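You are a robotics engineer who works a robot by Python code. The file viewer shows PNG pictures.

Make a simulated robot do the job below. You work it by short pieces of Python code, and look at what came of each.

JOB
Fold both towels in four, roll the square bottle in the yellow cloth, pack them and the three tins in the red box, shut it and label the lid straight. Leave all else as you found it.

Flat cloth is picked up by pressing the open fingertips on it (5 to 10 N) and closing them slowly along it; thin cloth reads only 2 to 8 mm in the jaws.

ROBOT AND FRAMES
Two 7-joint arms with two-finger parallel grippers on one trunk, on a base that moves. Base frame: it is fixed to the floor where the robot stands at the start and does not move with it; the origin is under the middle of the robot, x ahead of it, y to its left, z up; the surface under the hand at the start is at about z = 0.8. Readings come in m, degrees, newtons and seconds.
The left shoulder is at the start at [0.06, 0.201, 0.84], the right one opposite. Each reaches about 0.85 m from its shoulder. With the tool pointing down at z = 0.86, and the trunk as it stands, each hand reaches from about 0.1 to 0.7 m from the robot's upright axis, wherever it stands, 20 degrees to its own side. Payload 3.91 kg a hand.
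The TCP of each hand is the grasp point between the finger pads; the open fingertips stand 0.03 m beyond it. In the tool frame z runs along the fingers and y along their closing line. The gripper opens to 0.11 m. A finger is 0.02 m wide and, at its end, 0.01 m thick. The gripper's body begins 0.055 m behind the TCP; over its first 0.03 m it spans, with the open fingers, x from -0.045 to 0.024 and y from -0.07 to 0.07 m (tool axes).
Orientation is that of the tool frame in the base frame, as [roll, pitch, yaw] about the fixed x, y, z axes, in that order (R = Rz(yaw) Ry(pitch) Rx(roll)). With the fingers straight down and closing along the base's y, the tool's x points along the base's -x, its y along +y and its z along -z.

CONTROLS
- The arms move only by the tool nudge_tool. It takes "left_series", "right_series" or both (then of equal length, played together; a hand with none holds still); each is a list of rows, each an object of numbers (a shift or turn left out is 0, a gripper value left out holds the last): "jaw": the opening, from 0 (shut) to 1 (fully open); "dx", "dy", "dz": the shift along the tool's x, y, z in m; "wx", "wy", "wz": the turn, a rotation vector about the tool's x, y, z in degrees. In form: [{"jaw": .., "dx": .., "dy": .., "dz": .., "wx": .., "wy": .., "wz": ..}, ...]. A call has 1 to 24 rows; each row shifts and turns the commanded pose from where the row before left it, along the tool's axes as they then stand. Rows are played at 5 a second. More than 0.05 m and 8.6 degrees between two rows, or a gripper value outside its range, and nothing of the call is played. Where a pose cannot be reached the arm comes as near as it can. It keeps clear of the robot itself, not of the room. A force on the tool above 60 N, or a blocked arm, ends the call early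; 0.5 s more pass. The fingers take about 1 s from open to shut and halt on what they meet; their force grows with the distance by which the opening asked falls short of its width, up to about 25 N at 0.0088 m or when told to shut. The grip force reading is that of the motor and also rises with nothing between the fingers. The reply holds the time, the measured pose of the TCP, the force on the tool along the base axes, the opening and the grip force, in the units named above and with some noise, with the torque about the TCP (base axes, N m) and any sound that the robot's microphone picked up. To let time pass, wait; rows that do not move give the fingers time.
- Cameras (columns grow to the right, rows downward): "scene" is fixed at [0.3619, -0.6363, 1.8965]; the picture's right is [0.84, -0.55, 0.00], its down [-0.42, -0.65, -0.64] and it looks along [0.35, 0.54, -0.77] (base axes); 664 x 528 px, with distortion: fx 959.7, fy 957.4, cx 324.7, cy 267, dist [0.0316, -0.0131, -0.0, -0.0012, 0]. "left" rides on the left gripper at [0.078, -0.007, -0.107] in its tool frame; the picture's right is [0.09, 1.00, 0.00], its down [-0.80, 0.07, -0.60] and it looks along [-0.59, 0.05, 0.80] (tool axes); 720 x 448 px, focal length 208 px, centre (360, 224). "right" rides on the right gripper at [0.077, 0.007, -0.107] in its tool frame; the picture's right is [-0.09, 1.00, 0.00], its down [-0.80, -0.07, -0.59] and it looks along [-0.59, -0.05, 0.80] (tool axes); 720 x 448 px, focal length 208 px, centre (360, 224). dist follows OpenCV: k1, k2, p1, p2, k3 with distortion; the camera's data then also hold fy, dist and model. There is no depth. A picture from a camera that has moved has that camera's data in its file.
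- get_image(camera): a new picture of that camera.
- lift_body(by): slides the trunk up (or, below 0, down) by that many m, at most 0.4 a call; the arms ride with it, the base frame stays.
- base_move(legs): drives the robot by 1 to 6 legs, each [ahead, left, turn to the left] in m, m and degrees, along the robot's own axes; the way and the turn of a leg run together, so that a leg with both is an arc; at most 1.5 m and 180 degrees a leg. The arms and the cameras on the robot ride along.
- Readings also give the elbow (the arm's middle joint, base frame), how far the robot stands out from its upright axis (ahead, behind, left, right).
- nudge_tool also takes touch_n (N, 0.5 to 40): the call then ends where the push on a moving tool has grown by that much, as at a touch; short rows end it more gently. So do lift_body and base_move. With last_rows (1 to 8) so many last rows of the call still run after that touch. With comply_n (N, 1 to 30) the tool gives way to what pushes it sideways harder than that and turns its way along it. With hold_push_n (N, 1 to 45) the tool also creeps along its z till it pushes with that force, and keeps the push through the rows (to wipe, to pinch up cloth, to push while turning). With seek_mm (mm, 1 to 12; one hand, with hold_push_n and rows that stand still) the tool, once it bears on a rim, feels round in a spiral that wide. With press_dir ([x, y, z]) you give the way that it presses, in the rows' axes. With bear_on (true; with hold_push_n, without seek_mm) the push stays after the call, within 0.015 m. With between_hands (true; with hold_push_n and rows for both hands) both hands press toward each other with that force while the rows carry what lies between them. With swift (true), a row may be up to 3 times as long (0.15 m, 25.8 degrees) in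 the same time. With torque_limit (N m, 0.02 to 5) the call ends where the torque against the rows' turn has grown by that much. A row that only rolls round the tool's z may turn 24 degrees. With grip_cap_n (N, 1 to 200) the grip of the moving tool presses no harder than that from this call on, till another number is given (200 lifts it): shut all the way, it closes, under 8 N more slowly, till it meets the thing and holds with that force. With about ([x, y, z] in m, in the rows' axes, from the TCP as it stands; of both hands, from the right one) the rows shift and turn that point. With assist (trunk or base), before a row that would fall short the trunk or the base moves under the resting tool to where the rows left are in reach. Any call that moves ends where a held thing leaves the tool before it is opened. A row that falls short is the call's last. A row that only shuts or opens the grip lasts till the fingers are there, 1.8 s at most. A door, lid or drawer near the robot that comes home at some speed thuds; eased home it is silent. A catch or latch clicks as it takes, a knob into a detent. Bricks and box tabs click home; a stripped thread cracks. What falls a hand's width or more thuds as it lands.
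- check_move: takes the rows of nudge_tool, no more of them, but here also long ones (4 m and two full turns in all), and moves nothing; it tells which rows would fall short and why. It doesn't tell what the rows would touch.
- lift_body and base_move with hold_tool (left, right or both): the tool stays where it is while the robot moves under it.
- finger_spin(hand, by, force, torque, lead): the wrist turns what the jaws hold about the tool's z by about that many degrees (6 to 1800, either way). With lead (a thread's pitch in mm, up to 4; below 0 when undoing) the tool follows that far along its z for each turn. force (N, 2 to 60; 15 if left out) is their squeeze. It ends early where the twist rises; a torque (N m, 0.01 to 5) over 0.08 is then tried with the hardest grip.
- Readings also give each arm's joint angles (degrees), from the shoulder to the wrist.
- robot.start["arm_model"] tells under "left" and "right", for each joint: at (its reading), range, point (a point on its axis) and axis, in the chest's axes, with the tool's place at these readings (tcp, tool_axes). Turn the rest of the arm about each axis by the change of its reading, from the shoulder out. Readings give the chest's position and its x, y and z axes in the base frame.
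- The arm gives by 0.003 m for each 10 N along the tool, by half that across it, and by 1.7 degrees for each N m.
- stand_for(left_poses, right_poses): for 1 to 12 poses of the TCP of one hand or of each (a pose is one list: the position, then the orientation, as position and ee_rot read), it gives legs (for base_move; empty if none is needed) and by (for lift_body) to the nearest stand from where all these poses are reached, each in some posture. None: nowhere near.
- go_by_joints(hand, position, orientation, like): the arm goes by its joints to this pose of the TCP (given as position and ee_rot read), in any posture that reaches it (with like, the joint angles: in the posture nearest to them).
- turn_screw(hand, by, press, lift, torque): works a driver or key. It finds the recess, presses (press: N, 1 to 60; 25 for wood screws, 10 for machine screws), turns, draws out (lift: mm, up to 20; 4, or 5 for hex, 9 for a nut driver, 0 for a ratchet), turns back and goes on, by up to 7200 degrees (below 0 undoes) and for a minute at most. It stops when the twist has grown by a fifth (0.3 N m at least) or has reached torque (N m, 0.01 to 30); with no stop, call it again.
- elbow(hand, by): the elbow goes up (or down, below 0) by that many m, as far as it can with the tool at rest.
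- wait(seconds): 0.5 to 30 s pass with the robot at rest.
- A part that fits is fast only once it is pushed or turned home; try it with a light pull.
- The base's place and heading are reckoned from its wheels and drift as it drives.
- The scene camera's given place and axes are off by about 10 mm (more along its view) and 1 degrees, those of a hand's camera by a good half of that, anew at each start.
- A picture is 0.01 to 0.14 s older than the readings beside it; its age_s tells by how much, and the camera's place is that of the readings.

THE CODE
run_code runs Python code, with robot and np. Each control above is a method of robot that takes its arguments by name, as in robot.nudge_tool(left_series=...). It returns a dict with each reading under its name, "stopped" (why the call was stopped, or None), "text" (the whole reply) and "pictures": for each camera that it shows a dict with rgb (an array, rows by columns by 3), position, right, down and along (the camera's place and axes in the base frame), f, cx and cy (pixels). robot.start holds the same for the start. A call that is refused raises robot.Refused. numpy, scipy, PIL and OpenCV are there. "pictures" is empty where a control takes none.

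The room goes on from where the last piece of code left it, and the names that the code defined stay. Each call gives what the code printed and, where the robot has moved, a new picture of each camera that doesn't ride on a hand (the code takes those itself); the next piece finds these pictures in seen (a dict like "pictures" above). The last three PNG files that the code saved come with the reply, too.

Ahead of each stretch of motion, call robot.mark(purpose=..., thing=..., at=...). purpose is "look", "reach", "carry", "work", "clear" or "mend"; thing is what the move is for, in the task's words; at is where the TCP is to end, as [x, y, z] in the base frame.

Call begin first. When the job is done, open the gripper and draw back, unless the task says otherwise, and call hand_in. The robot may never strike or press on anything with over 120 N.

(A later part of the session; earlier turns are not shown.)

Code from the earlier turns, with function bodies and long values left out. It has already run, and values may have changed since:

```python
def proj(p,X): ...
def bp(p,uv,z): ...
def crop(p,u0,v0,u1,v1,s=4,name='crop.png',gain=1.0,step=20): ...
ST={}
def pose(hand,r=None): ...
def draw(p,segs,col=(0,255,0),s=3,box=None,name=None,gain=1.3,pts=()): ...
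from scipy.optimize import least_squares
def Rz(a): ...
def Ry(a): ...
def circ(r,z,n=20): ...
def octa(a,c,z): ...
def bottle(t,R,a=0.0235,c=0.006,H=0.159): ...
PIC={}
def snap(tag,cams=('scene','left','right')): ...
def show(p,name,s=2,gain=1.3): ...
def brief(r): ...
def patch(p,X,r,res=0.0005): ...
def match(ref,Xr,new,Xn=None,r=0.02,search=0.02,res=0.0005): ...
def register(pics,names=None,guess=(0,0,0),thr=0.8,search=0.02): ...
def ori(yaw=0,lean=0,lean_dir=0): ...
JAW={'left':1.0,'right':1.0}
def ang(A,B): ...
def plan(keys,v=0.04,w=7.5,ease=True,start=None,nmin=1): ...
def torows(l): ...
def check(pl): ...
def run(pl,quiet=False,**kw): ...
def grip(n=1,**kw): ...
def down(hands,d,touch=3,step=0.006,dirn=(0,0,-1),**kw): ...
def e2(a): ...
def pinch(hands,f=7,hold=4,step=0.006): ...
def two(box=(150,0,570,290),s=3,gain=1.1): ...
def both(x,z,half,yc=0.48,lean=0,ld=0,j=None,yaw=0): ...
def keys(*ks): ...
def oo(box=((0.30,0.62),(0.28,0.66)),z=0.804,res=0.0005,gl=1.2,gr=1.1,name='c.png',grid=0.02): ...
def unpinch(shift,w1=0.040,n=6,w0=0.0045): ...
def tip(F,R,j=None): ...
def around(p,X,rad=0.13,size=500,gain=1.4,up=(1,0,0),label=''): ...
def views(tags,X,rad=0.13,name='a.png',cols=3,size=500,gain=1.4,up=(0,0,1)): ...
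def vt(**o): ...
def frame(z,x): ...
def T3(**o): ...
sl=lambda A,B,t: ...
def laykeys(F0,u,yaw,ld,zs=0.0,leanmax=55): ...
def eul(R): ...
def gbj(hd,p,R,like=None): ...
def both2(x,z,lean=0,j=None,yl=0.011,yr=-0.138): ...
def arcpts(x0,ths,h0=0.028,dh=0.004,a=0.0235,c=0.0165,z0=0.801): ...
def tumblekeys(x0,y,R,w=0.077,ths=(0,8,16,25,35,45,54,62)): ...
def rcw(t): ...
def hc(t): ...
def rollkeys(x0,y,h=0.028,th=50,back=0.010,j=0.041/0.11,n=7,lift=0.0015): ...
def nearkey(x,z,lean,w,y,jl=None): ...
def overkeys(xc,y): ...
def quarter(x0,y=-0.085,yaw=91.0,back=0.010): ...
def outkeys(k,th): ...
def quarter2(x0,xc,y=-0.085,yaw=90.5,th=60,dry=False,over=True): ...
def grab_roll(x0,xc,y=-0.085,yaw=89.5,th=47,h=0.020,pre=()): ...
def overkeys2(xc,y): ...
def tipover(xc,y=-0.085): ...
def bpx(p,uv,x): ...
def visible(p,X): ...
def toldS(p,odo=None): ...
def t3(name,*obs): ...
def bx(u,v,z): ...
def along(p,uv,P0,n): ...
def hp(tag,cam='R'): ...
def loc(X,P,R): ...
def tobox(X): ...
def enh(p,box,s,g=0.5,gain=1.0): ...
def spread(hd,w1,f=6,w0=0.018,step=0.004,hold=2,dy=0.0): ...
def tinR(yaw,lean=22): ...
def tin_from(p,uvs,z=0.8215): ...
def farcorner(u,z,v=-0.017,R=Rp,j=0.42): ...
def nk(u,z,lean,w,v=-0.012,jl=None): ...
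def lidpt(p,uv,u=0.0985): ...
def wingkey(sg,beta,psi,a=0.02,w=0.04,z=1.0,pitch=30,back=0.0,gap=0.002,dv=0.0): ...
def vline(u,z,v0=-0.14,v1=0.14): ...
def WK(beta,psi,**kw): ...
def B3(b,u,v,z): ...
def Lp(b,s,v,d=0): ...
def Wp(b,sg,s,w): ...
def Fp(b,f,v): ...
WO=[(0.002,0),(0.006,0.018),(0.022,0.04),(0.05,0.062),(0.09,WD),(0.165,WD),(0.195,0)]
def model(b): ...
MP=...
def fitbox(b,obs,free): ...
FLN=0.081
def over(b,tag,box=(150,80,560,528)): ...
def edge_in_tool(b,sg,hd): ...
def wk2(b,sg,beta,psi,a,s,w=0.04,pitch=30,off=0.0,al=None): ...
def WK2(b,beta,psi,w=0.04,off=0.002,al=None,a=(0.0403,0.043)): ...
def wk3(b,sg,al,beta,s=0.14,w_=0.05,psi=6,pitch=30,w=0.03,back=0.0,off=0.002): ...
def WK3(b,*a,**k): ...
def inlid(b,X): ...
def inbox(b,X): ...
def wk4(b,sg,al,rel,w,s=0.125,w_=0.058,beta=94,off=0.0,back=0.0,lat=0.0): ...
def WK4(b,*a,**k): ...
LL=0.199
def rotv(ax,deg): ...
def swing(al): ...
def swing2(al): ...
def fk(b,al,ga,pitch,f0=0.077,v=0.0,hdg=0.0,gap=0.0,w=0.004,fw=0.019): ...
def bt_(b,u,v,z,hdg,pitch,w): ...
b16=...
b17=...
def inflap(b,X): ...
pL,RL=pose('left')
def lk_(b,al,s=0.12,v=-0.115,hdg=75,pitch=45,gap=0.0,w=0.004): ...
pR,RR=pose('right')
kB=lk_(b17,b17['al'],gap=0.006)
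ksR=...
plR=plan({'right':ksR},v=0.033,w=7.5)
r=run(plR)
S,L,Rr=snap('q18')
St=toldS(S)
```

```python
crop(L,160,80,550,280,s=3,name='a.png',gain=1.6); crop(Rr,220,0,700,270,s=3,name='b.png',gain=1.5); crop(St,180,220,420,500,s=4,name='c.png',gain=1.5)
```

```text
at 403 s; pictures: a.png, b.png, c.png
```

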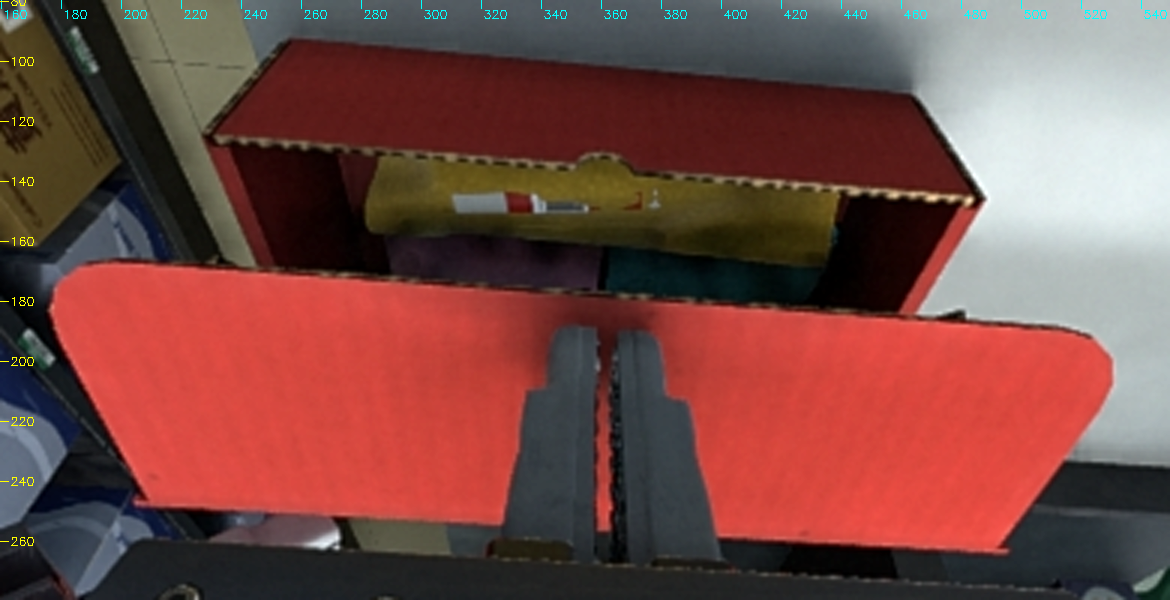

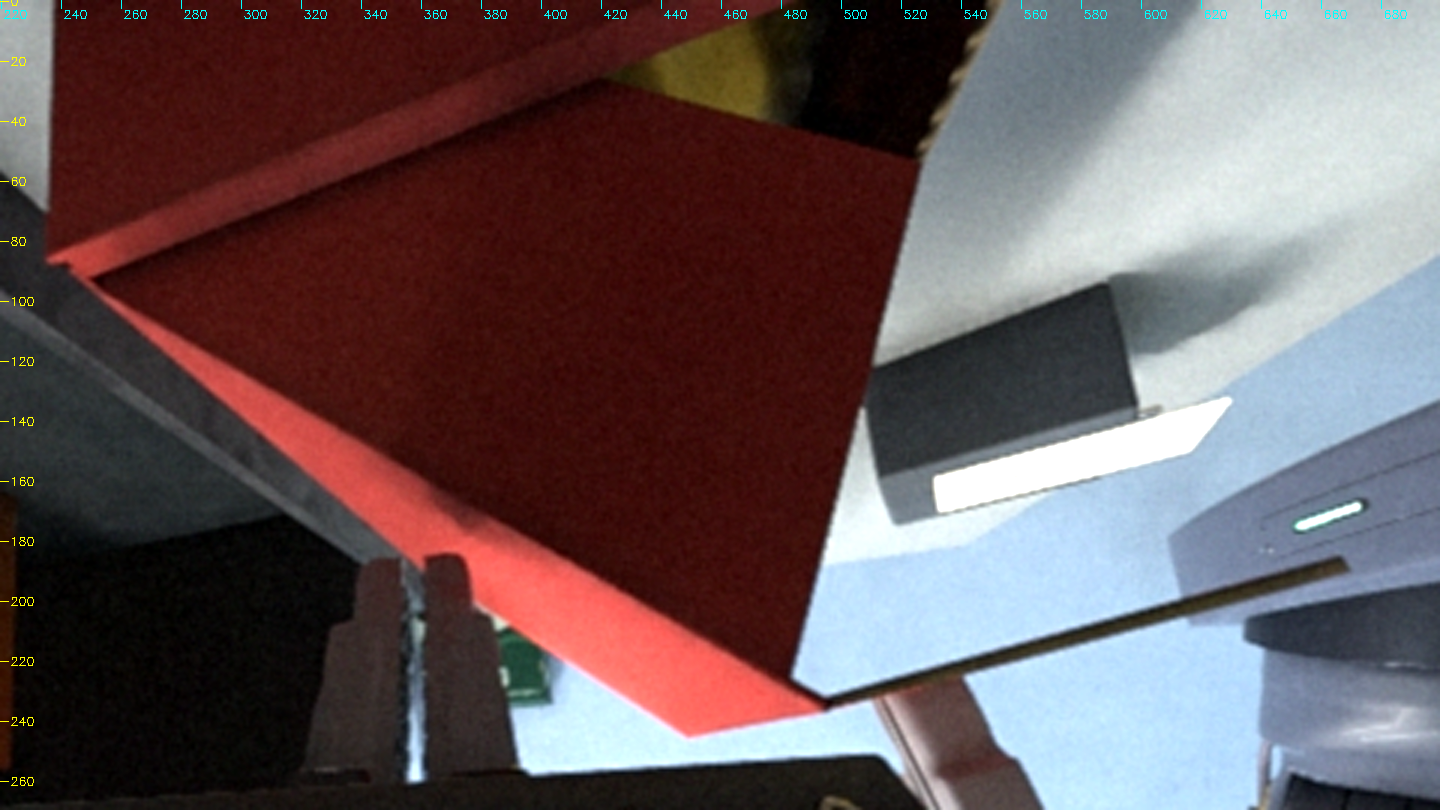

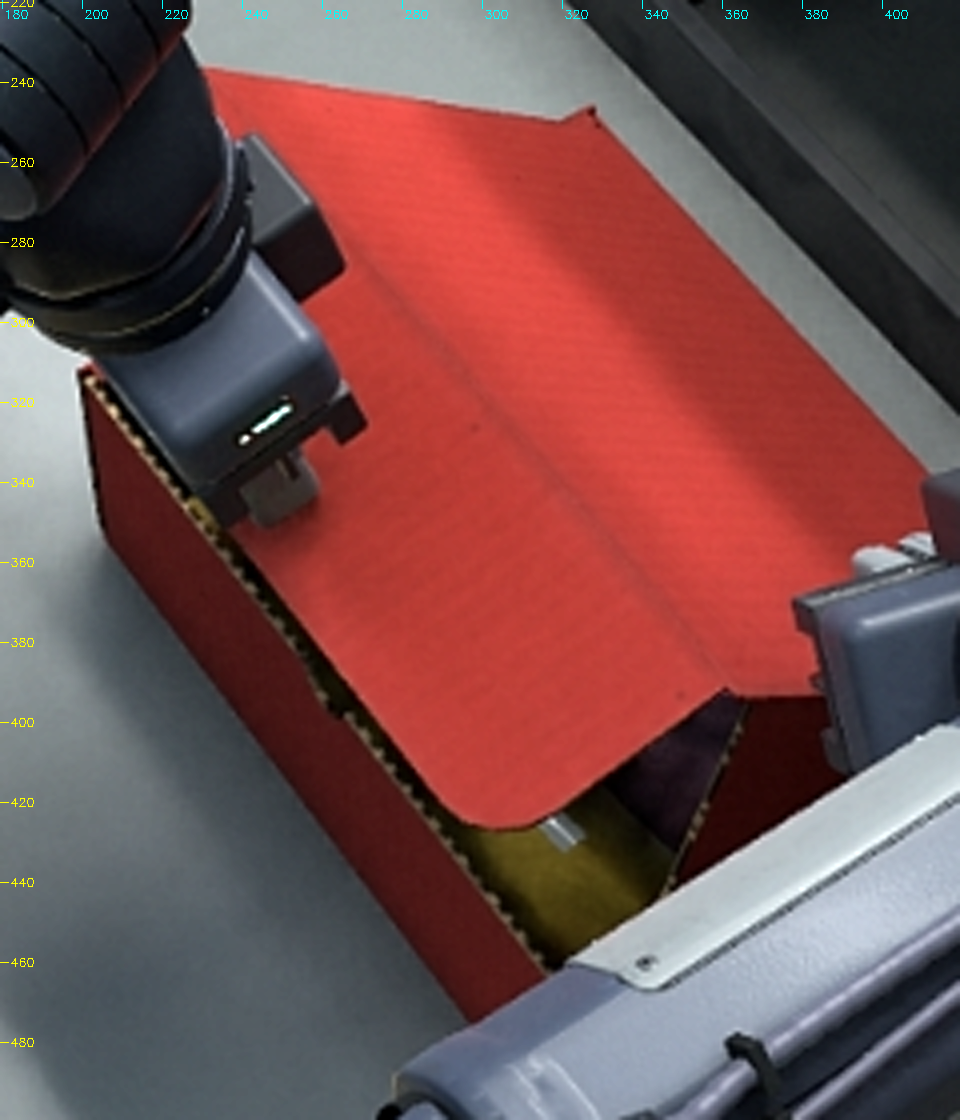

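```python
def gm(x):
    b=dict(b17,x=x[0],y=x[1],yaw=x[2],al=x[3],ga=x[4]); uf,zt,ll,hz,hw,fl=x[5:11]
    a=np.radians(x[3]); g=np.radians(x[4])
    lp=lambda s,v,d=0:B3(b,uf-0.0015-s*np.sin(a)-d*np.cos(a),v,hz+s*np.cos(a)-d*np.sin(a))
    fp=lambda f,v:lp(ll+f*np.cos(g),v,f*np.sin(g))
    return b,dict(FR=B3(b,-uf,-hw,zt),FL=B3(b,-uf,hw,zt),FRb=B3(b,-uf,-hw,0.8),FLb=B3(b,-uf,hw,0.8),BR=B3(b,uf,-hw,zt),BL=B3(b,uf,hw,zt),LR=lp(ll,-0.137,-0.0015),LL=lp(ll,0.137,-0.0015),WR=lp(0.165,-0.139,0.082),FM=fp(fl,-0.001),FC=fp(fl-0.005,-0.127))
obs=[(L,'FR',(227.3,124.3)),(L,'FL',(488,145.5)),(L,'FRb',(256,93)),(L,'FLb',(464,111)),(L,'LR',(204,247.5)),(L,'LL',(495.5,263.5)),(L,'FM',(361.5,177.5)),
     (Rr,'BR',(235,87)),(Rr,'WR',(526,53.5)),(Rr,'LR',(496,236.5)),(Rr,'LL',(449,245)),(Rr,'FC',(668,188)),(St,'FL',(198.7,311.5)),(St,'BL',(328,246)),(St,'FLb',(205,353)),(St,'LR',(363,393.5))]
x0=np.array([0.756,-0.0475,2.3,51,53,0.1025,0.893,0.199,0.893,0.149,0.081])
def res(x):
    b,M=gm(x); return np.concatenate([proj(p,M[k]).ravel()-np.array(uv) for p,k,uv in obs]+[(x[5:]-x0[5:])/0.003])
s=least_squares(res,x0,x_scale=[.001,.001,1,1,1]+[.001]*6); print(s.x.round(4),s.fun.round(1))
b18,M=gm(s.x)
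for e in(-0.0095,0.0095): print('A edge',inflap(b18,pose('left')[0]+pose('left')[1]@[e,0,0.03]).round(4))
print('B',(lk_(b18,b18['al'])[0]-pose('right')[0]).round(4))
```

```text
[ 0.7547 -0.0474  2.478  51.0822 50.8997  0.1029  0.8948  0.2006  0.8946
  0.1467  0.0751] [ 1.4  0.8  0.3  0.3  1.  -1.3  0.3 -1.2  0.6  1.1  3.1  0.5  0.5  5.2
 -0.7 -0.8  0.5 -0.7 -0.5 -1.1  0.6 -0.1  1.6 -2.8  0.6  0.  -0.2 -1.6
  0.4  0.3  0.8 -2.5  0.1  0.6  0.5  0.5 -0.8 -2. ]
A edge [ 0.0529 -0.      0.0066]
A edge [0.0718 0.0001 0.0056]
B [-0.0018 -0.0002 -0.008 ]
at 403 s; pictures: none, as the robot has not moved
```

```python
HZ=0.8946; LL=0.2006; HU=0.1014; FLN=0.080; ZW=0.8948
FO=[(0,0.134),(0.061,0.133),(0.075,0.126),(FLN,0.112)]
MP.update(FL=lambda b:B3(b,-0.1029,0.147,ZW),FR=lambda b:B3(b,-0.1029,-0.147,ZW),BL=lambda b:B3(b,0.1029,0.147,ZW),BR=lambda b:B3(b,0.1029,-0.147,ZW),FLb=lambda b:B3(b,-0.1029,0.147,0.8),FRb=lambda b:B3(b,-0.1029,-0.147,0.8),LL=lambda b:Lp(b,LL,0.137,-0.0015),LR=lambda b:Lp(b,LL,-0.137,-0.0015))
def model(b):
    s=[]
    def poly(ps): s.extend(zip(ps[:-1],ps[1:]))
    cs=[(-0.1029,0.147),(0.1029,0.147),(0.1029,-0.147),(-0.1029,-0.147),(-0.1029,0.147)]
    poly([B3(b,u,v,ZW) for u,v in cs]); poly([B3(b,u,v,0.80) for u,v in cs[3:]])
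    for u,v in cs[:4]: s.append((B3(b,u,v,0.8),B3(b,u,v,ZW)))
    poly([Lp(b,0,0.137),Lp(b,LL,0.137),Lp(b,LL,-0.137),Lp(b,0,-0.137)])
    for sg in(1,-1): poly([Wp(b,sg,*q) for q in WO])
    poly([Fp(b,f,v) for f,v in FO]+[Fp(b,f,-v) for f,v in FO[::-1]])
    return s
HV=0.137
for e in(-0.0095,0.0095): print('A edge',inflap(b18,pose('left')[0]+pose('left')[1]@[e,0,0.03]).round(4))
k=lk_(b18,b18['al'],s=0.07,gap=0.005); n=Lp(b18,0,0,-1)-Lp(b18,0,0,0)
robot.mark(purpose='reach',thing='lid',at=[float(x) for x in k[0]-n*0.005])
pl=plan({'right':[k]},v=0.025); check(pl)
r=run(pl,quiet=True)
if not r['stopped']: r=down(['right'],0.009,touch=1.5,step=0.003,dirn=-n)
print('gap at touch',(pose('right')[0]-lk_(b18,b18['al'],s=0.07)[0])@n)
```

```text
A edge [ 0.0524 -0.      0.0038]
A edge [0.0713 0.0001 0.0028]
4 rows; check: every row is in reach
t 405.4 stopped: stopped in row 3 (right hand): the force on the tool changed by as much as was asked; the commanded pose now lies on the row's line, as far along as the tool got
  left [ 0.631  -0.0528  1.0408] [ 179.9   15.  -178. ] F [-1.8  1.   1.9] w 0.0034 g 0.0 q [ -41   59   10   71  141  -62 -112]
  right [ 0.8143 -0.1766  0.9666] [-179.7   44.8 -102.1] F [0.  0.3 0.4] w 0.0032 g 0.0 q [ 38  76  66  38 -38  80 -86]
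   right joints allow a turn about the tool's z of: [270.0, -90.0] | trunk travel left (down, up): [-0.572, 0.018] | robot x, y, heading: [0.1518, 0.116, -0.4] | chest position: [0.1544, 0.114, 1.1278] | stopped in row 3 (right hand): the force on the tool changed by as much as was asked; the commanded pose now lies on the row's line, as far along as the tool got
  miss right [ 1.9 -0.2  2.4] 0.1
gap at touch -0.0007161429165272218
at 405 s; pictures: scene
```

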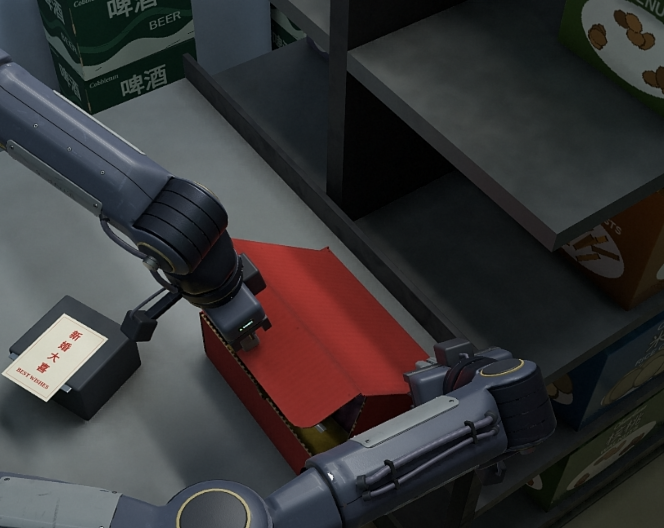

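```python
def FK(b,al,ga,pitch,gb=-0.0017,ga_=0.001,f0=0.0715): return {'left':fk(b,al,ga,pitch,f0=f0,gap=ga_),'right':lk_(b,al,s=0.07,gap=gb)}
ks=[FK(b18,52,62,74),FK(b18,53,78,71),FK(b18,54.5,93,67),FK(b18,56.5,105,63)]
ks2=[FK(b18,64,106,60),FK(b18,72,106,57)]
c=check(plan(keys(*(ks+ks2)),v=0.012))
pl=plan(keys(*ks),v=0.008,w=4)
for k in pl['left']: print(inbox(b18,k[0]+0.03*k[1][:,2]).round(4),end=' ')
if 'every row is in reach' in c['text']:
    robot.mark(purpose='work',thing='front flap of the lid',at=[float(x) for x in ks2[-1]['left'][0]])
    r=run(pl)
S,L,Rr=snap('q19'); St=toldS(S)
over(dict(b18,al=56.5,ga=105),'q19')
```

```text
12 rows; check: every row is in reach
[-0.1161 -0.0001  1.0118] [-0.1159 -0.      1.0079] [-0.1153 -0.      1.0007] [-0.1142  0.      0.9937] [-0.112   0.      0.9869] [-0.1092  0.      0.9801] [-0.1061  0.      0.9736] [-0.1025  0.      0.9672] [-0.0989 -0.      0.961 ] [-0.0951  0.      0.9548] [-0.0934  0.      0.952 ] t 407.7 stopped: None
  left [ 0.6468 -0.0525  0.9789] [-179.9   26.6 -177.7] F [-3.7 -0.4  1.8] w 0.0034 g 0.0 q [-46  64   2  78 128 -46 -97]
  right [ 0.8104 -0.1777  0.9612] [ 179.6   45.  -103.1] F [-0.1  0.5  0.4] w 0.0034 g 0.0 q [ 39  76  66  40 -38  79 -85]
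   left joints allow a turn about the tool's z of: [80.0, -290.0] | right joints allow a turn about the tool's z of: [270.0, -90.0] | trunk travel left (down, up): [-0.572, 0.018] | robot x, y, heading: [0.1518, 0.116, -0.4] | chest position: [0.1541, 0.1139, 1.1279]
  miss left [-1.  -0.5  0.2] 0.5
  miss right [ 0.8 -0.5  0.6] 0.4
at 408 s; pictures: scene, a.png, b.png, c.png
```

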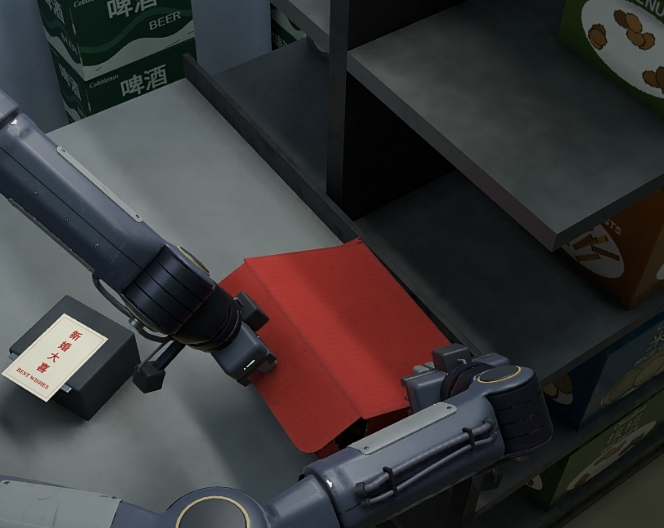

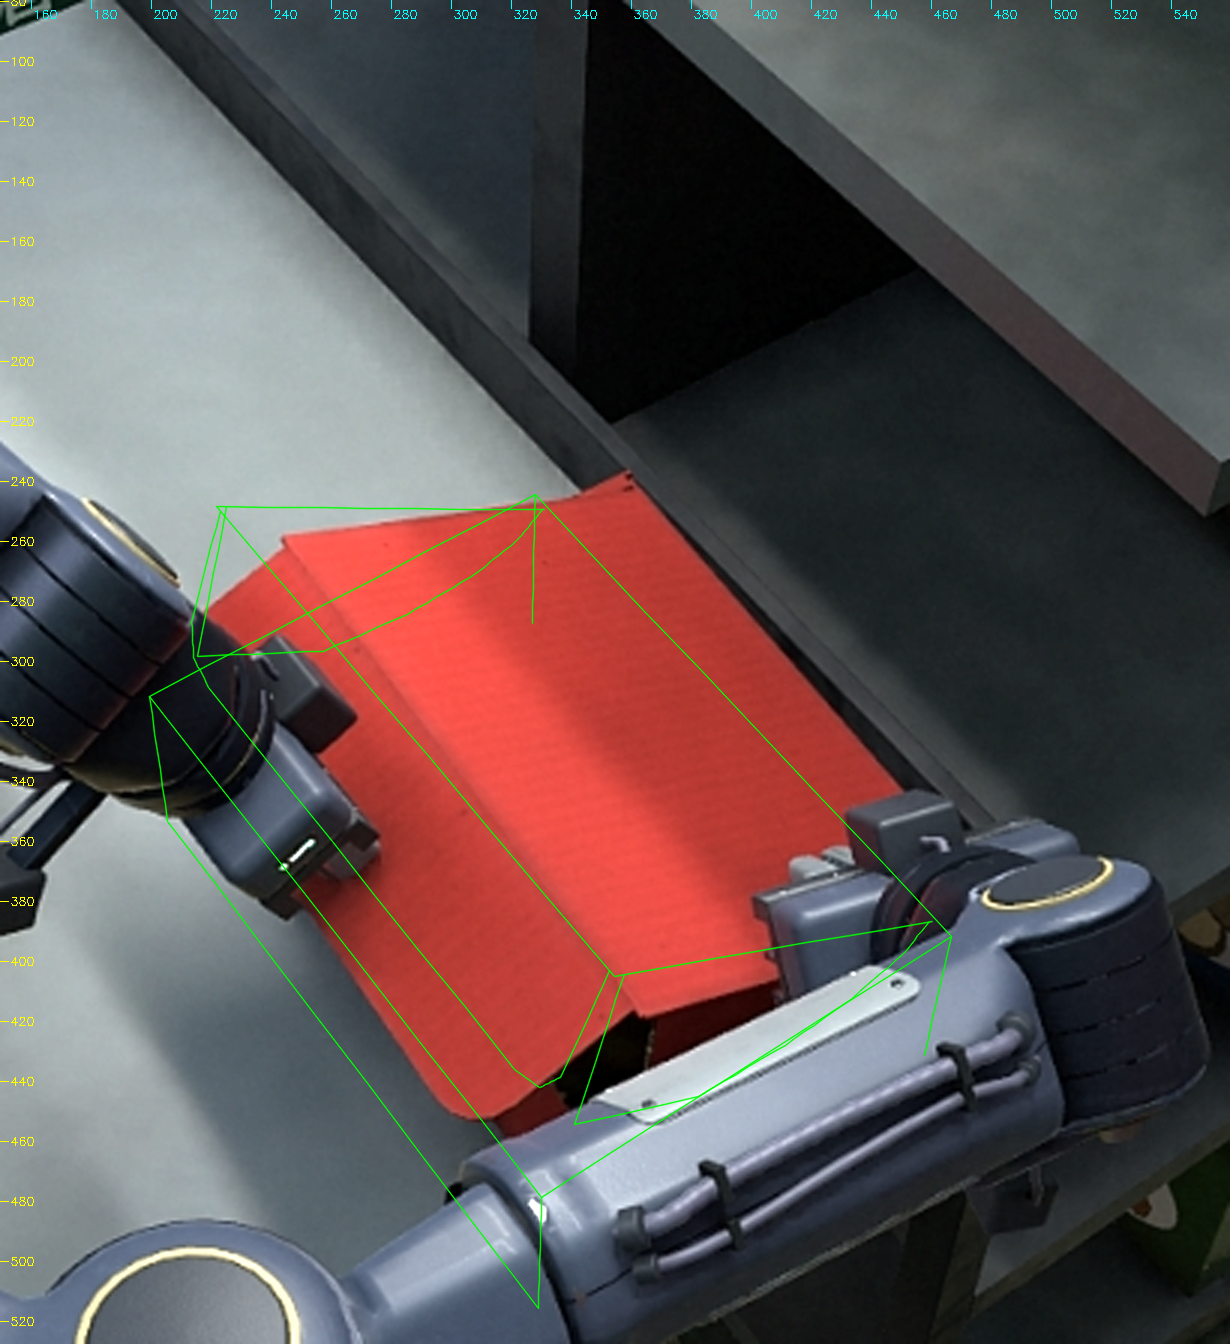

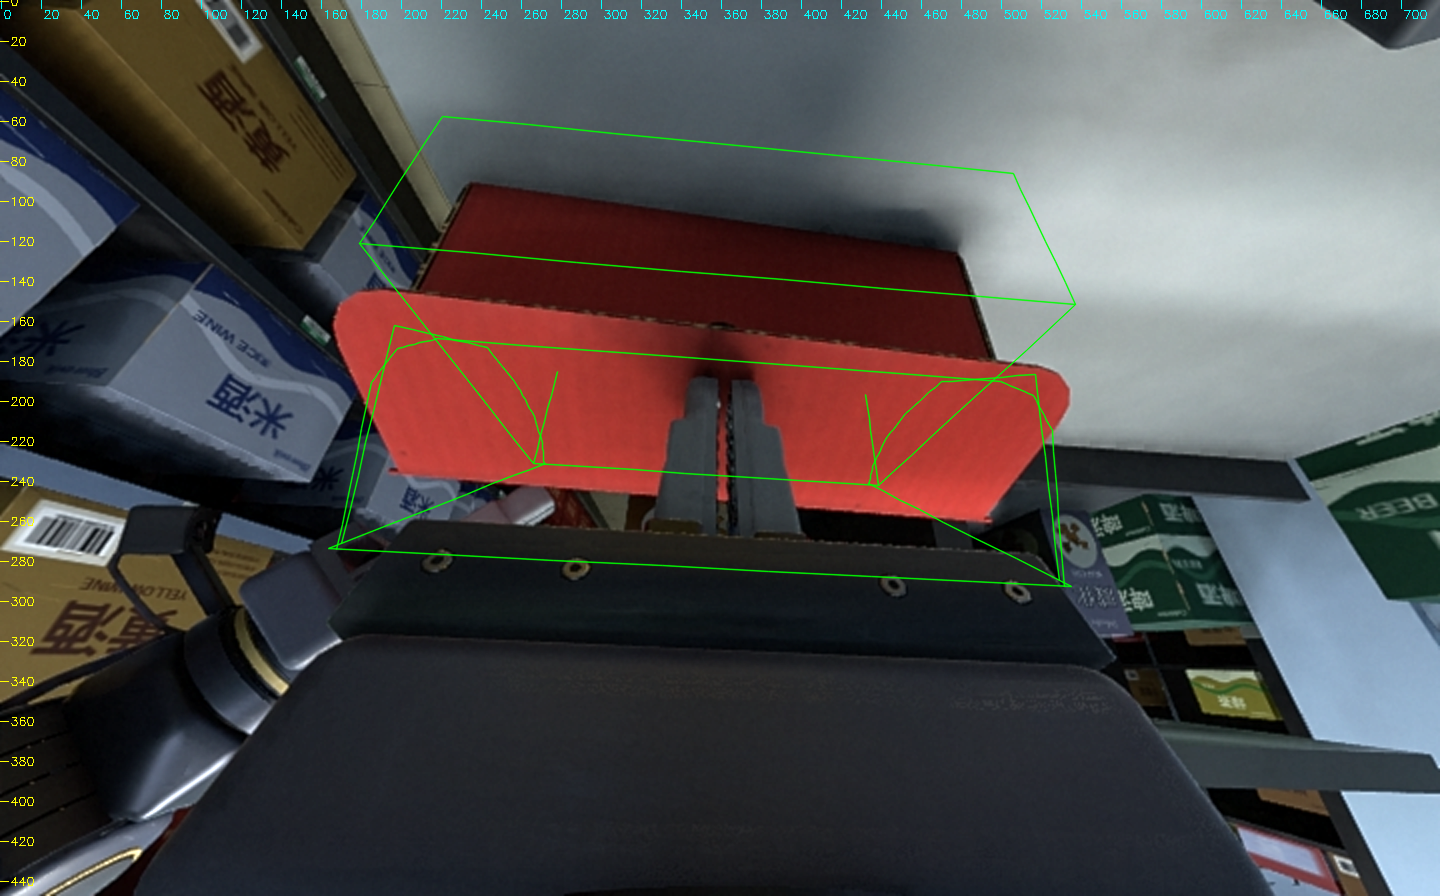

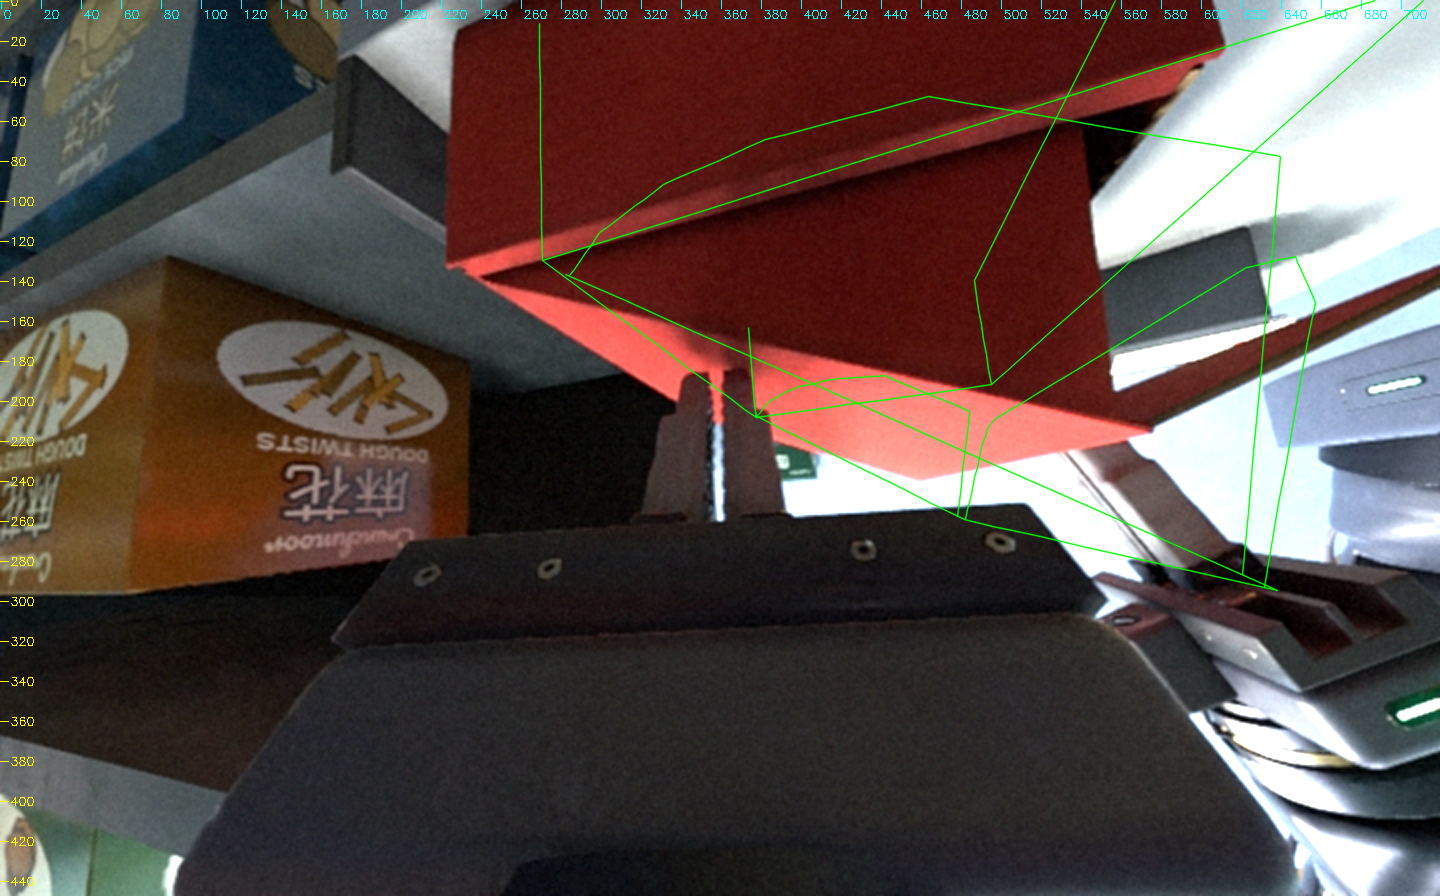

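```python
b19=fitbox(dict(b18,x=0.787,yaw=0,al=68,ga=57),[(L,'FRb',(235,91)),(L,'FLb',(478.5,126)),(L,'LR',(194,235.5)),(L,'LL',(495,260.5)),(L,lambda b:Fp(b,FLN,0),(361,162)),(Rr,'BR',(223,132.5)),(Rr,'FR',(612,28)),(Rr,'LR',(577,215.5)),(Rr,'LL',(460,239)),(St,'BL',(359.5,236.5)),(St,'LL',(244,258.5)),(St,'LR',(362.5,419))],['x','y','yaw','al','ga'])
for e in(-0.0095,0.0095): print('A edge',inflap(b19,pose('left')[0]+pose('left')[1]@[e,0,0.03]).round(4))
n=Lp(b19,0,0,-1)-Lp(b19,0,0,0); print('B gap',(pose('right')[0]-lk_(b19,b19['al'],s=0.07)[0])@n, inlid(b19,pose('right')[0]+0.03*pose('right')[1][:,2]))
over(b19,'q19',box=(180,200,560,528))
# rim from earlier scene picture
S9=toldS(PIC['q9S'])
for uv in [(511,417),(509.5,419),(515,397),(520,394),(330,214),(300,190)]: print(uv,bp(S9,np.array(uv,float),0.80).round(3))
print([MP[k](b19).round(4) for k in('BL','BR')])
```

```text
{'x': 0.7942, 'y': -0.0518, 'yaw': -0.4429, 'al': 67.9142, 'bl': 89, 'br': 89, 'ga': 49.9423} [-0.4 -0.8  0.7 -1.3 -0.8  1.7  1.8  0.   7.8 -1.4 -2.6  0.3 -1.3 -5.8
 -0.7 -1.5 -0.1  0.9  0.  -1.3 -0.6 -1.2  1.8 -3.2]
A edge [ 0.0426 -0.0009  0.007 ]
A edge [ 0.0616 -0.0017  0.0075]
B gap 0.000626835998457513 [ 0.091  -0.1051 -0.0121]
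(511, 417) [ 0.937 -0.211  0.8  ]
(509.5, 419) [ 0.933 -0.212  0.8  ]
(515, 397) [ 0.961 -0.19   0.8  ]
(520, 394) [ 0.97 -0.19  0.8 ]
(330, 214) [0.935 0.225 0.8  ]
(300, 190) [0.924 0.295 0.8  ]
[array([0.8982, 0.0944, 0.8948]), array([ 0.8959, -0.1995,  0.8948])]
at 408 s; pictures: a.png, b.png, c.png
```

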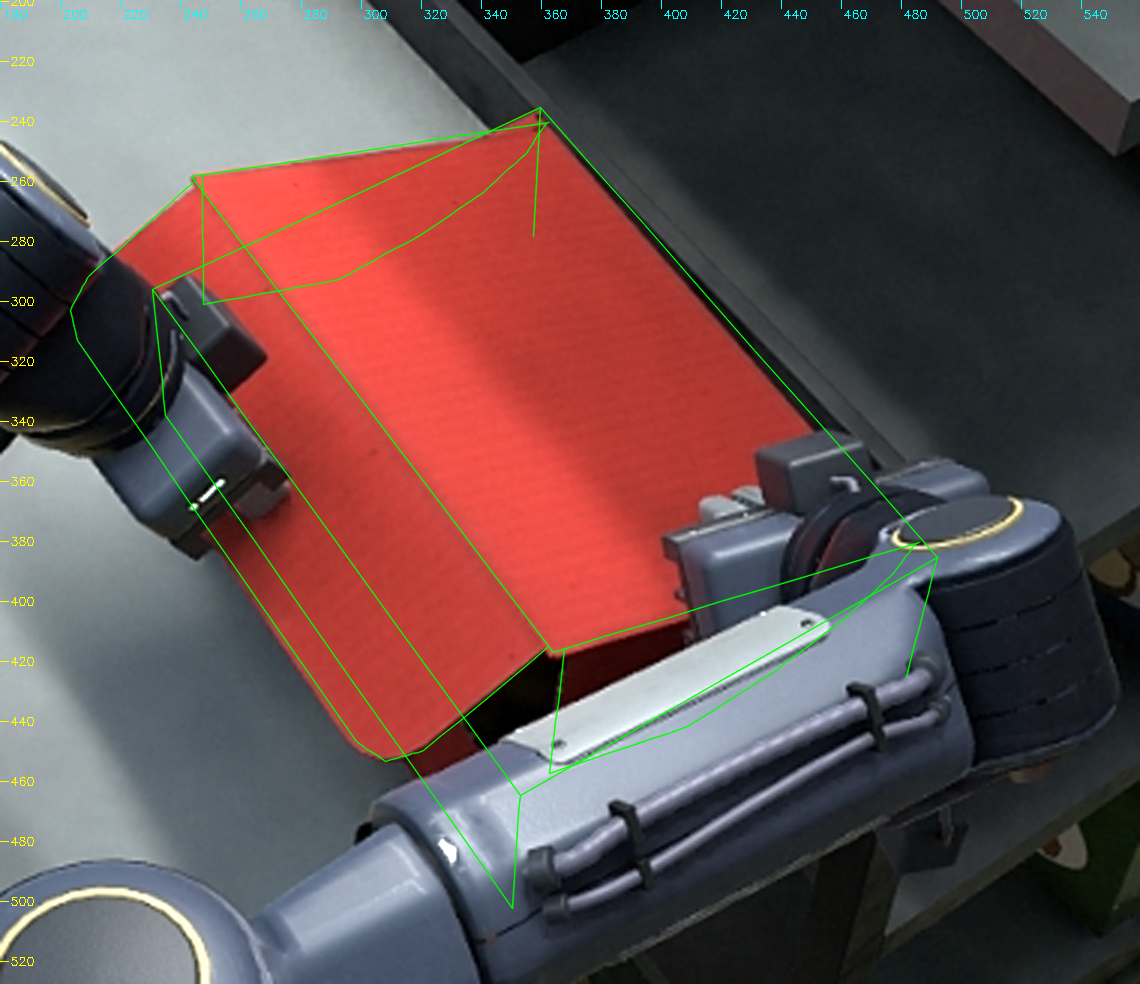

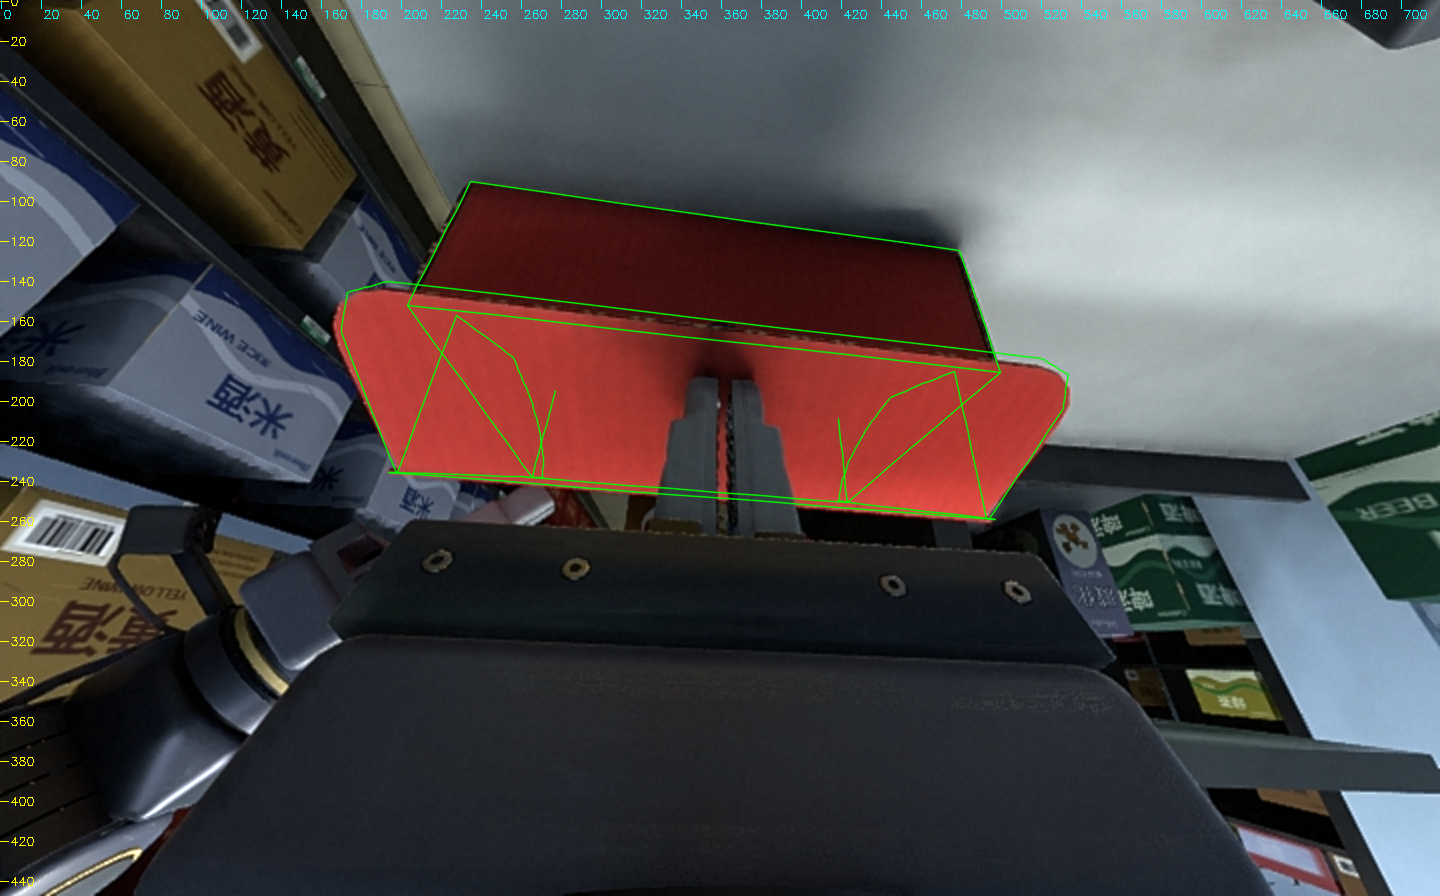

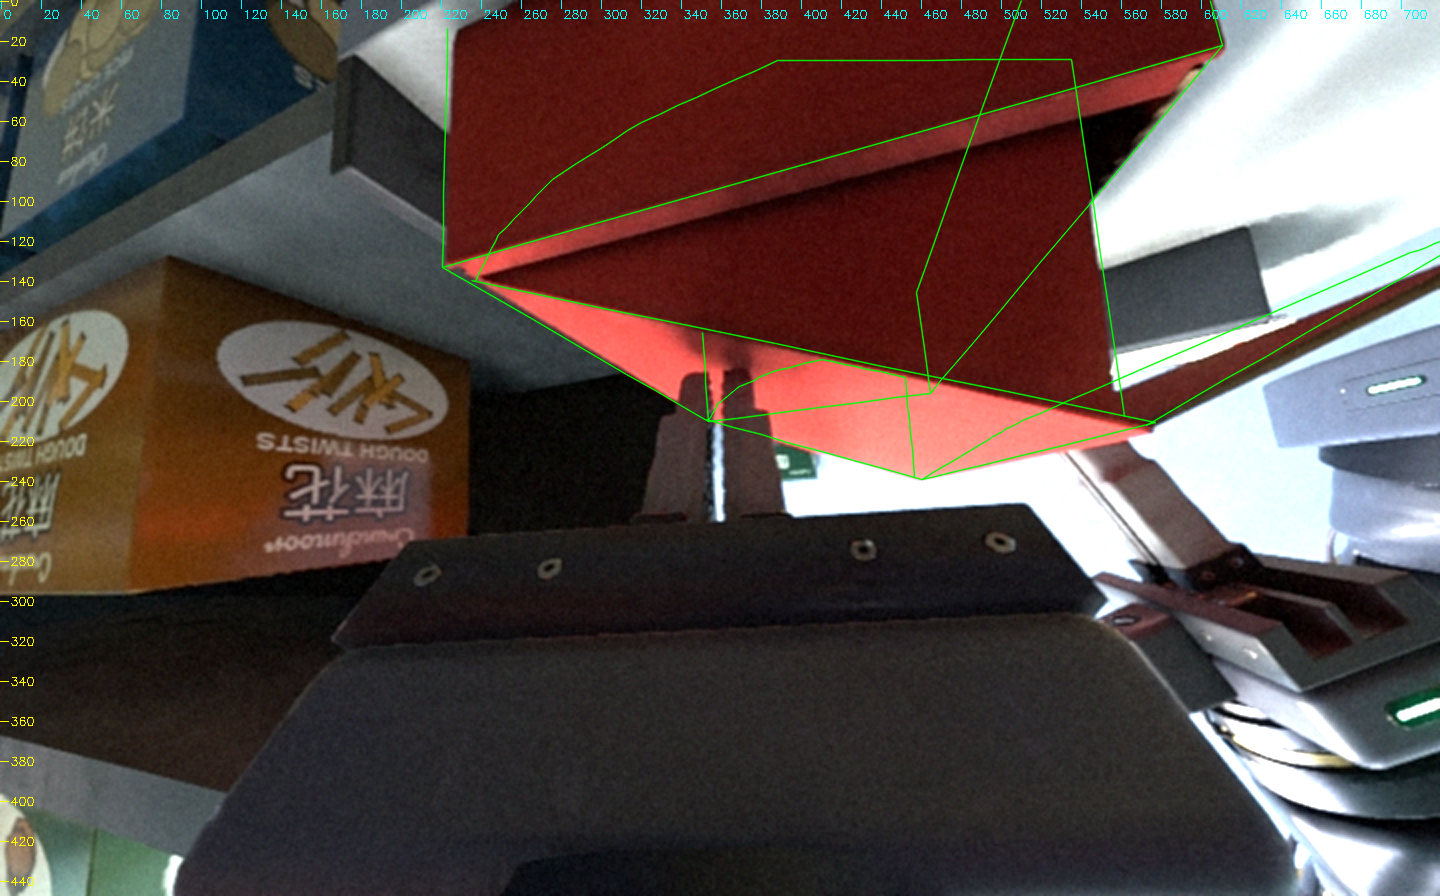

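```python
def handpts(w=0.004):
    P=[]
    def boxp(x0,x1,y0,y1,z0,z1,n=4):
        for x in np.linspace(x0,x1,n):
            for y in np.linspace(y0,y1,n+2):
                for z in np.linspace(z0,z1,n): P.append((x,y,z))
    boxp(-0.024,0.024,-0.07,0.07,-0.11,-0.055); boxp(-0.045,0,-0.02,0.02,-0.09,-0.055,3); boxp(0.064,0.10,-0.012,0.026,-0.132,-0.098,3); boxp(0.03,0.07,-0.008,0.012,-0.14,-0.115,3)
    for z in np.linspace(-0.25,-0.11,5):
        for a in np.linspace(0,2*np.pi,10): P.append((0.05*np.cos(a),0.05*np.sin(a),z))
    return np.array(P)
HPTS=handpts()
def clearance(b,p,R,al):
    X=p+HPTS@R.T; q=(X-[b['x'],b['y'],0])@Rz(b['yaw']); a=np.radians(al)
    dl=(q[:,0]-HU)*np.cos(a)+(q[:,2]-HZ)*np.sin(a)-0.002
    d1=np.maximum.reduce([dl,np.abs(q[:,1])-0.141,q[:,0]-0.103]); d2=np.maximum.reduce([q[:,2]-ZW,np.abs(q[:,1])-0.147,np.abs(q[:,0])-0.103])
    d3=np.maximum.reduce([0.93-X[:,0],1.07-X[:,2],X[:,2]-1.125])
    return min(d1.min(),d2.min()),d3.min()
def hook(b,zu,zv,roll,v,depth=0.014,gap=0.0,w=0.004):
    Rb=Rz(b['yaw']); z=np.array([zu,zv,-np.sqrt(1-zu*zu-zv*zv)]); x=np.array([z[2],0,-zu]); R=frame(z,x); R=rotv(R[:,2],-roll)@R
    n=-x/np.linalg.norm(x); ext=max(abs((R@np.array([sx*0.01,sy*0.012,0]))@n) for sx in(-1,1) for sy in(-1,1))
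    F=np.array([0.1029,v,HZ+0.001])+n*(ext+gap)+z*depth
    return tip(Rb@F+[b['x'],b['y'],0],Rb@R,w/0.11)
SHR=np.array([0.214,-0.085,1.128]); out=[]
for zu in (0.25,0.3,0.35,0.4,0.45):
  for zv in (0.0,0.1,0.2,0.3,0.4):
    for roll in (0,10,20,30):
      for v in(-0.1,-0.115,-0.128):
        p,R,j=hook(b19,zu,zv,roll,v); c=clearance(b19,p,R,60); wr=p-0.205*R[:,2]; d=np.linalg.norm(wr-SHR)
        if d<0.638 and c[0]>0.012: out.append((round(c[0],3),round(c[1],3),round(d,3),zu,zv,roll,v,wr.round(3)))
for o in sorted(out,key=lambda o:-o[0])[:25]: print(o)
print('A wrist',pose('left')[0]-0.205*pose('left')[1][:,2],'B wrist',pose('right')[0]-0.205*pose('right')[1][:,2],ST['right_elbow'],np.linalg.norm(pose('right')[0]-0.205*pose('right')[1][:,2]-SHR))
```

```text
(np.float64(0.022), np.float64(0.042), np.float64(0.634), 0.4, 0.4, 20, -0.128, array([ 0.819, -0.268,  1.084]))
(np.float64(0.019), np.float64(0.032), np.float64(0.636), 0.35, 0.3, 30, -0.115, array([ 0.832, -0.233,  1.097]))
(np.float64(0.019), np.float64(0.039), np.float64(0.628), 0.4, 0.3, 20, -0.128, array([ 0.819, -0.246,  1.093]))
(np.float64(0.019), np.float64(0.039), np.float64(0.633), 0.4, 0.4, 10, -0.128, array([ 0.818, -0.268,  1.083]))
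(np.float64(0.019), np.float64(0.047), np.float64(0.622), 0.45, 0.4, 10, -0.128, array([ 0.806, -0.268,  1.078]))
(np.float64(0.018), np.float64(0.031), np.float64(0.634), 0.35, 0.2, 30, -0.128, array([ 0.832, -0.224,  1.103]))
(np.float64(0.017), np.float64(0.042), np.float64(0.63), 0.4, 0.4, 20, -0.115, array([ 0.819, -0.255,  1.084]))
(np.float64(0.016), np.float64(0.031), np.float64(0.63), 0.35, 0.1, 30, -0.128, array([ 0.832, -0.202,  1.107]))
(np.float64(0.016), np.float64(0.038), np.float64(0.617), 0.45, 0.3, 20, -0.128, array([ 0.808, -0.246,  1.088]))
(np.float64(0.016), np.float64(0.043), np.float64(0.62), 0.45, 0.4, 20, -0.115, array([ 0.808, -0.255,  1.079]))
(np.float64(0.016), np.float64(0.043), np.float64(0.623), 0.45, 0.4, 20, -0.128, array([ 0.808, -0.268,  1.079]))
(np.float64(0.015), np.float64(0.031), np.float64(0.631), 0.35, 0.2, 30, -0.115, array([ 0.832, -0.211,  1.103]))
(np.float64(0.014), np.float64(0.021), np.float64(0.634), 0.3, 0.0, 30, -0.1, array([ 0.844, -0.152,  1.111]))
(np.float64(0.014), np.float64(0.021), np.float64(0.635), 0.3, 0.0, 30, -0.115, array([ 0.844, -0.167,  1.111]))
(np.float64(0.014), np.float64(0.021), np.float64(0.637), 0.3, 0.0, 30, -0.128, array([ 0.844, -0.18 ,  1.111]))
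(np.float64(0.013), np.float64(0.03), np.float64(0.626), 0.35, 0.0, 30, -0.128, array([ 0.832, -0.18 ,  1.108]))
(np.float64(0.013), np.float64(0.031), np.float64(0.627), 0.35, 0.1, 30, -0.115, array([ 0.832, -0.189,  1.107]))
(np.float64(0.013), np.float64(0.031), np.float64(0.633), 0.35, 0.2, 20, -0.128, array([ 0.831, -0.224,  1.103]))
(np.float64(0.013), np.float64(0.036), np.float64(0.622), 0.4, 0.2, 20, -0.128, array([ 0.82 , -0.224,  1.099]))
(np.float64(0.013), np.float64(0.034), np.float64(0.62), 0.4, 0.2, 30, -0.115, array([ 0.821, -0.211,  1.099]))
(np.float64(0.013), np.float64(0.034), np.float64(0.623), 0.4, 0.2, 30, -0.128, array([ 0.821, -0.224,  1.099]))
(np.float64(0.013), np.float64(0.036), np.float64(0.625), 0.4, 0.3, 30, -0.115, array([ 0.821, -0.233,  1.093]))
(np.float64(0.013), np.float64(0.036), np.float64(0.629), 0.4, 0.3, 30, -0.128, array([ 0.82 , -0.246,  1.093]))
(np.float64(0.013), np.float64(0.039), np.float64(0.628), 0.4, 0.4, 30, -0.1, array([ 0.82 , -0.24 ,  1.084]))
(np.float64(0.013), np.float64(0.039), np.float64(0.631), 0.4, 0.4, 30, -0.115, array([ 0.82 , -0.255,  1.084]))
A wrist [ 0.5551 -0.0558  1.1622] B wrist [ 0.7789 -0.3192  1.1062] [0.466, -0.308, 1.133] 0.6119532081352184
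at 408 s; pictures: none, as the robot has not moved
```

```python
kH=hook(b19,0.38,0.3,25,-0.118,gap=0.007); kU=hook(b19,0.38,0.3,25,-0.118,gap=0.009,depth=-0.016)
pR,RR=pose('right'); mid=((pR+kU[0])/2+[0,0,0.012],sl(RR,kU[1],0.55),kU[2])
pl=plan({'right':[mid,kU,kH]},v=0.025,w=7); c=check(pl)
for k in pl['right']: print(inbox(b19,k[0]+0.03*k[1][:,2]).round(3),np.round(clearance(b19,k[0],k[1],68),3),'tip over lid',round(-inlid(b19,k[0]+0.03*k[1][:,2])[2],3))
print('cam',inbox(b19,kH[0]+kH[1]@[0.078,0,-0.107]),clearance(b19,kH[0],kH[1],60))
```

```text
10 rows; check: every row is in reach
[ 0.022 -0.105  0.94 ] [0.024 0.056] tip over lid 0.012
[ 0.028 -0.106  0.941] [0.023 0.052] tip over lid 0.015
[ 0.039 -0.108  0.942] [0.03  0.049] tip over lid 0.02
[ 0.051 -0.11   0.942] [0.038 0.043] tip over lid 0.025
[ 0.063 -0.112  0.942] [0.045 0.037] tip over lid 0.029
[ 0.076 -0.114  0.941] [0.052 0.035] tip over lid 0.033
[ 0.09  -0.117  0.937] [0.057 0.027] tip over lid 0.035
[ 0.105 -0.12   0.93 ] [0.05  0.026] tip over lid 0.034
[ 0.117 -0.123  0.92 ] [0.04  0.022] tip over lid 0.03
[ 0.125 -0.118  0.903] [0.033 0.023] tip over lid 0.017
[ 0.128 -0.114  0.892] [0.028 0.031] tip over lid 0.007
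cam [ 0.0146 -0.1863  0.9744] (np.float64(0.0217798487312533), np.float64(0.030797242167888705))
at 408 s; pictures: scene
```

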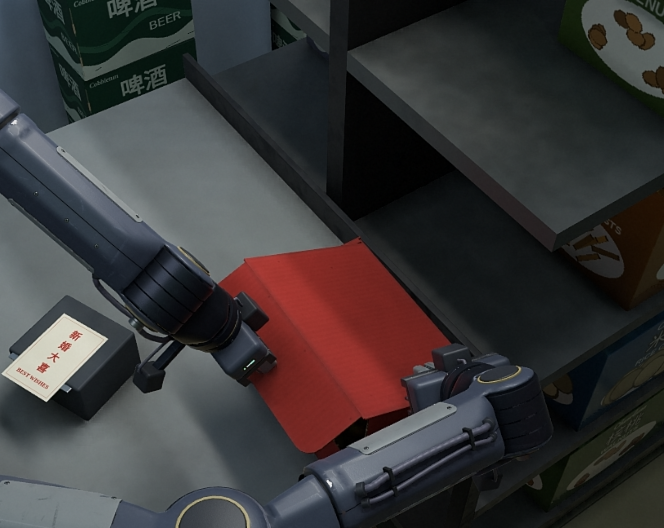

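```python
kH=hook(b19,0.38,0.3,25,-0.118,gap=0.006,depth=0.018)
pl=plan({'right':[mid,kU,kH]},v=0.03,w=7.5); c=check(pl)
nH=kH[0]-hook(b19,0.38,0.3,25,-0.118,gap=0.005,depth=0.018)[0]; nH/=np.linalg.norm(nH)
robot.mark(purpose='mend',thing='red box',at=[float(x) for x in kH[0]-nH*0.006])
r=run(pl)
if not r['stopped']: r=down(['right'],0.011,touch=1.5,step=0.003,dirn=-nH)
print('gap at touch',(pose('right')[0]-kH[0])@nH+0.006)
S,L,Rr=snap('q20'); St=toldS(S)
over(b19,'q20',box=(180,200,600,528))
```

```text
9 rows; check: every row is in reach
t 410.6 stopped: None
  left [ 0.6471 -0.0524  0.9786] [-179.9   26.6 -177.6] F [-3.3 -0.6  0.8] w 0.0035 g 0.1 q [-46  64   2  78 128 -46 -96]
  right [ 0.9102 -0.1738  0.9137] [ 174.8   28.7 -152.8] F [-0.2  0.3  0.4] w 0.0034 g 0.1 q [ 22  80  47  24 -46  60 -38]
   right joints allow a turn about the tool's z of: [210.0, -130.0] | trunk travel left (down, up): [-0.572, 0.018] | robot x, y, heading: [0.1518, 0.116, -0.4] | chest position: [0.1544, 0.1141, 1.1279]
  miss right [ 0.1  0.5 -0.4] 0.4
t 412.2 stopped: stopped in row 4 (right hand): the force on the tool changed by as much as was asked; the commanded pose now lies on the row's line, as far along as the tool got
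  left [ 0.6468 -0.0525  0.9793] [-180.    26.6 -177.6] F [-2.9 -0.1  0.7] w 0.0034 g 0.2 q [-46  64   2  78 128 -46 -96]
  right [ 0.9007 -0.1741  0.9101] [ 174.9   28.8 -152.7] F [0.8 0.4 0.5] w 0.0032 g 0.0 q [ 24  78  46  31 -46  57 -35]
   right joints allow a turn about the tool's z of: [220.0, -140.0] | trunk travel left (down, up): [-0.572, 0.018] | robot x, y, heading: [0.1518, 0.116, -0.4] | chest position: [0.1545, 0.1141, 1.1278] | stopped in row 4 (right hand): the force on the tool changed by as much as was asked; the commanded pose now lies on the row's line, as far along as the tool got
  miss right [ 0.6 -0.4  0.8] 0.1
gap at touch -0.004180432461642479
at 412 s; pictures: scene, a.png, b.png, c.png
```

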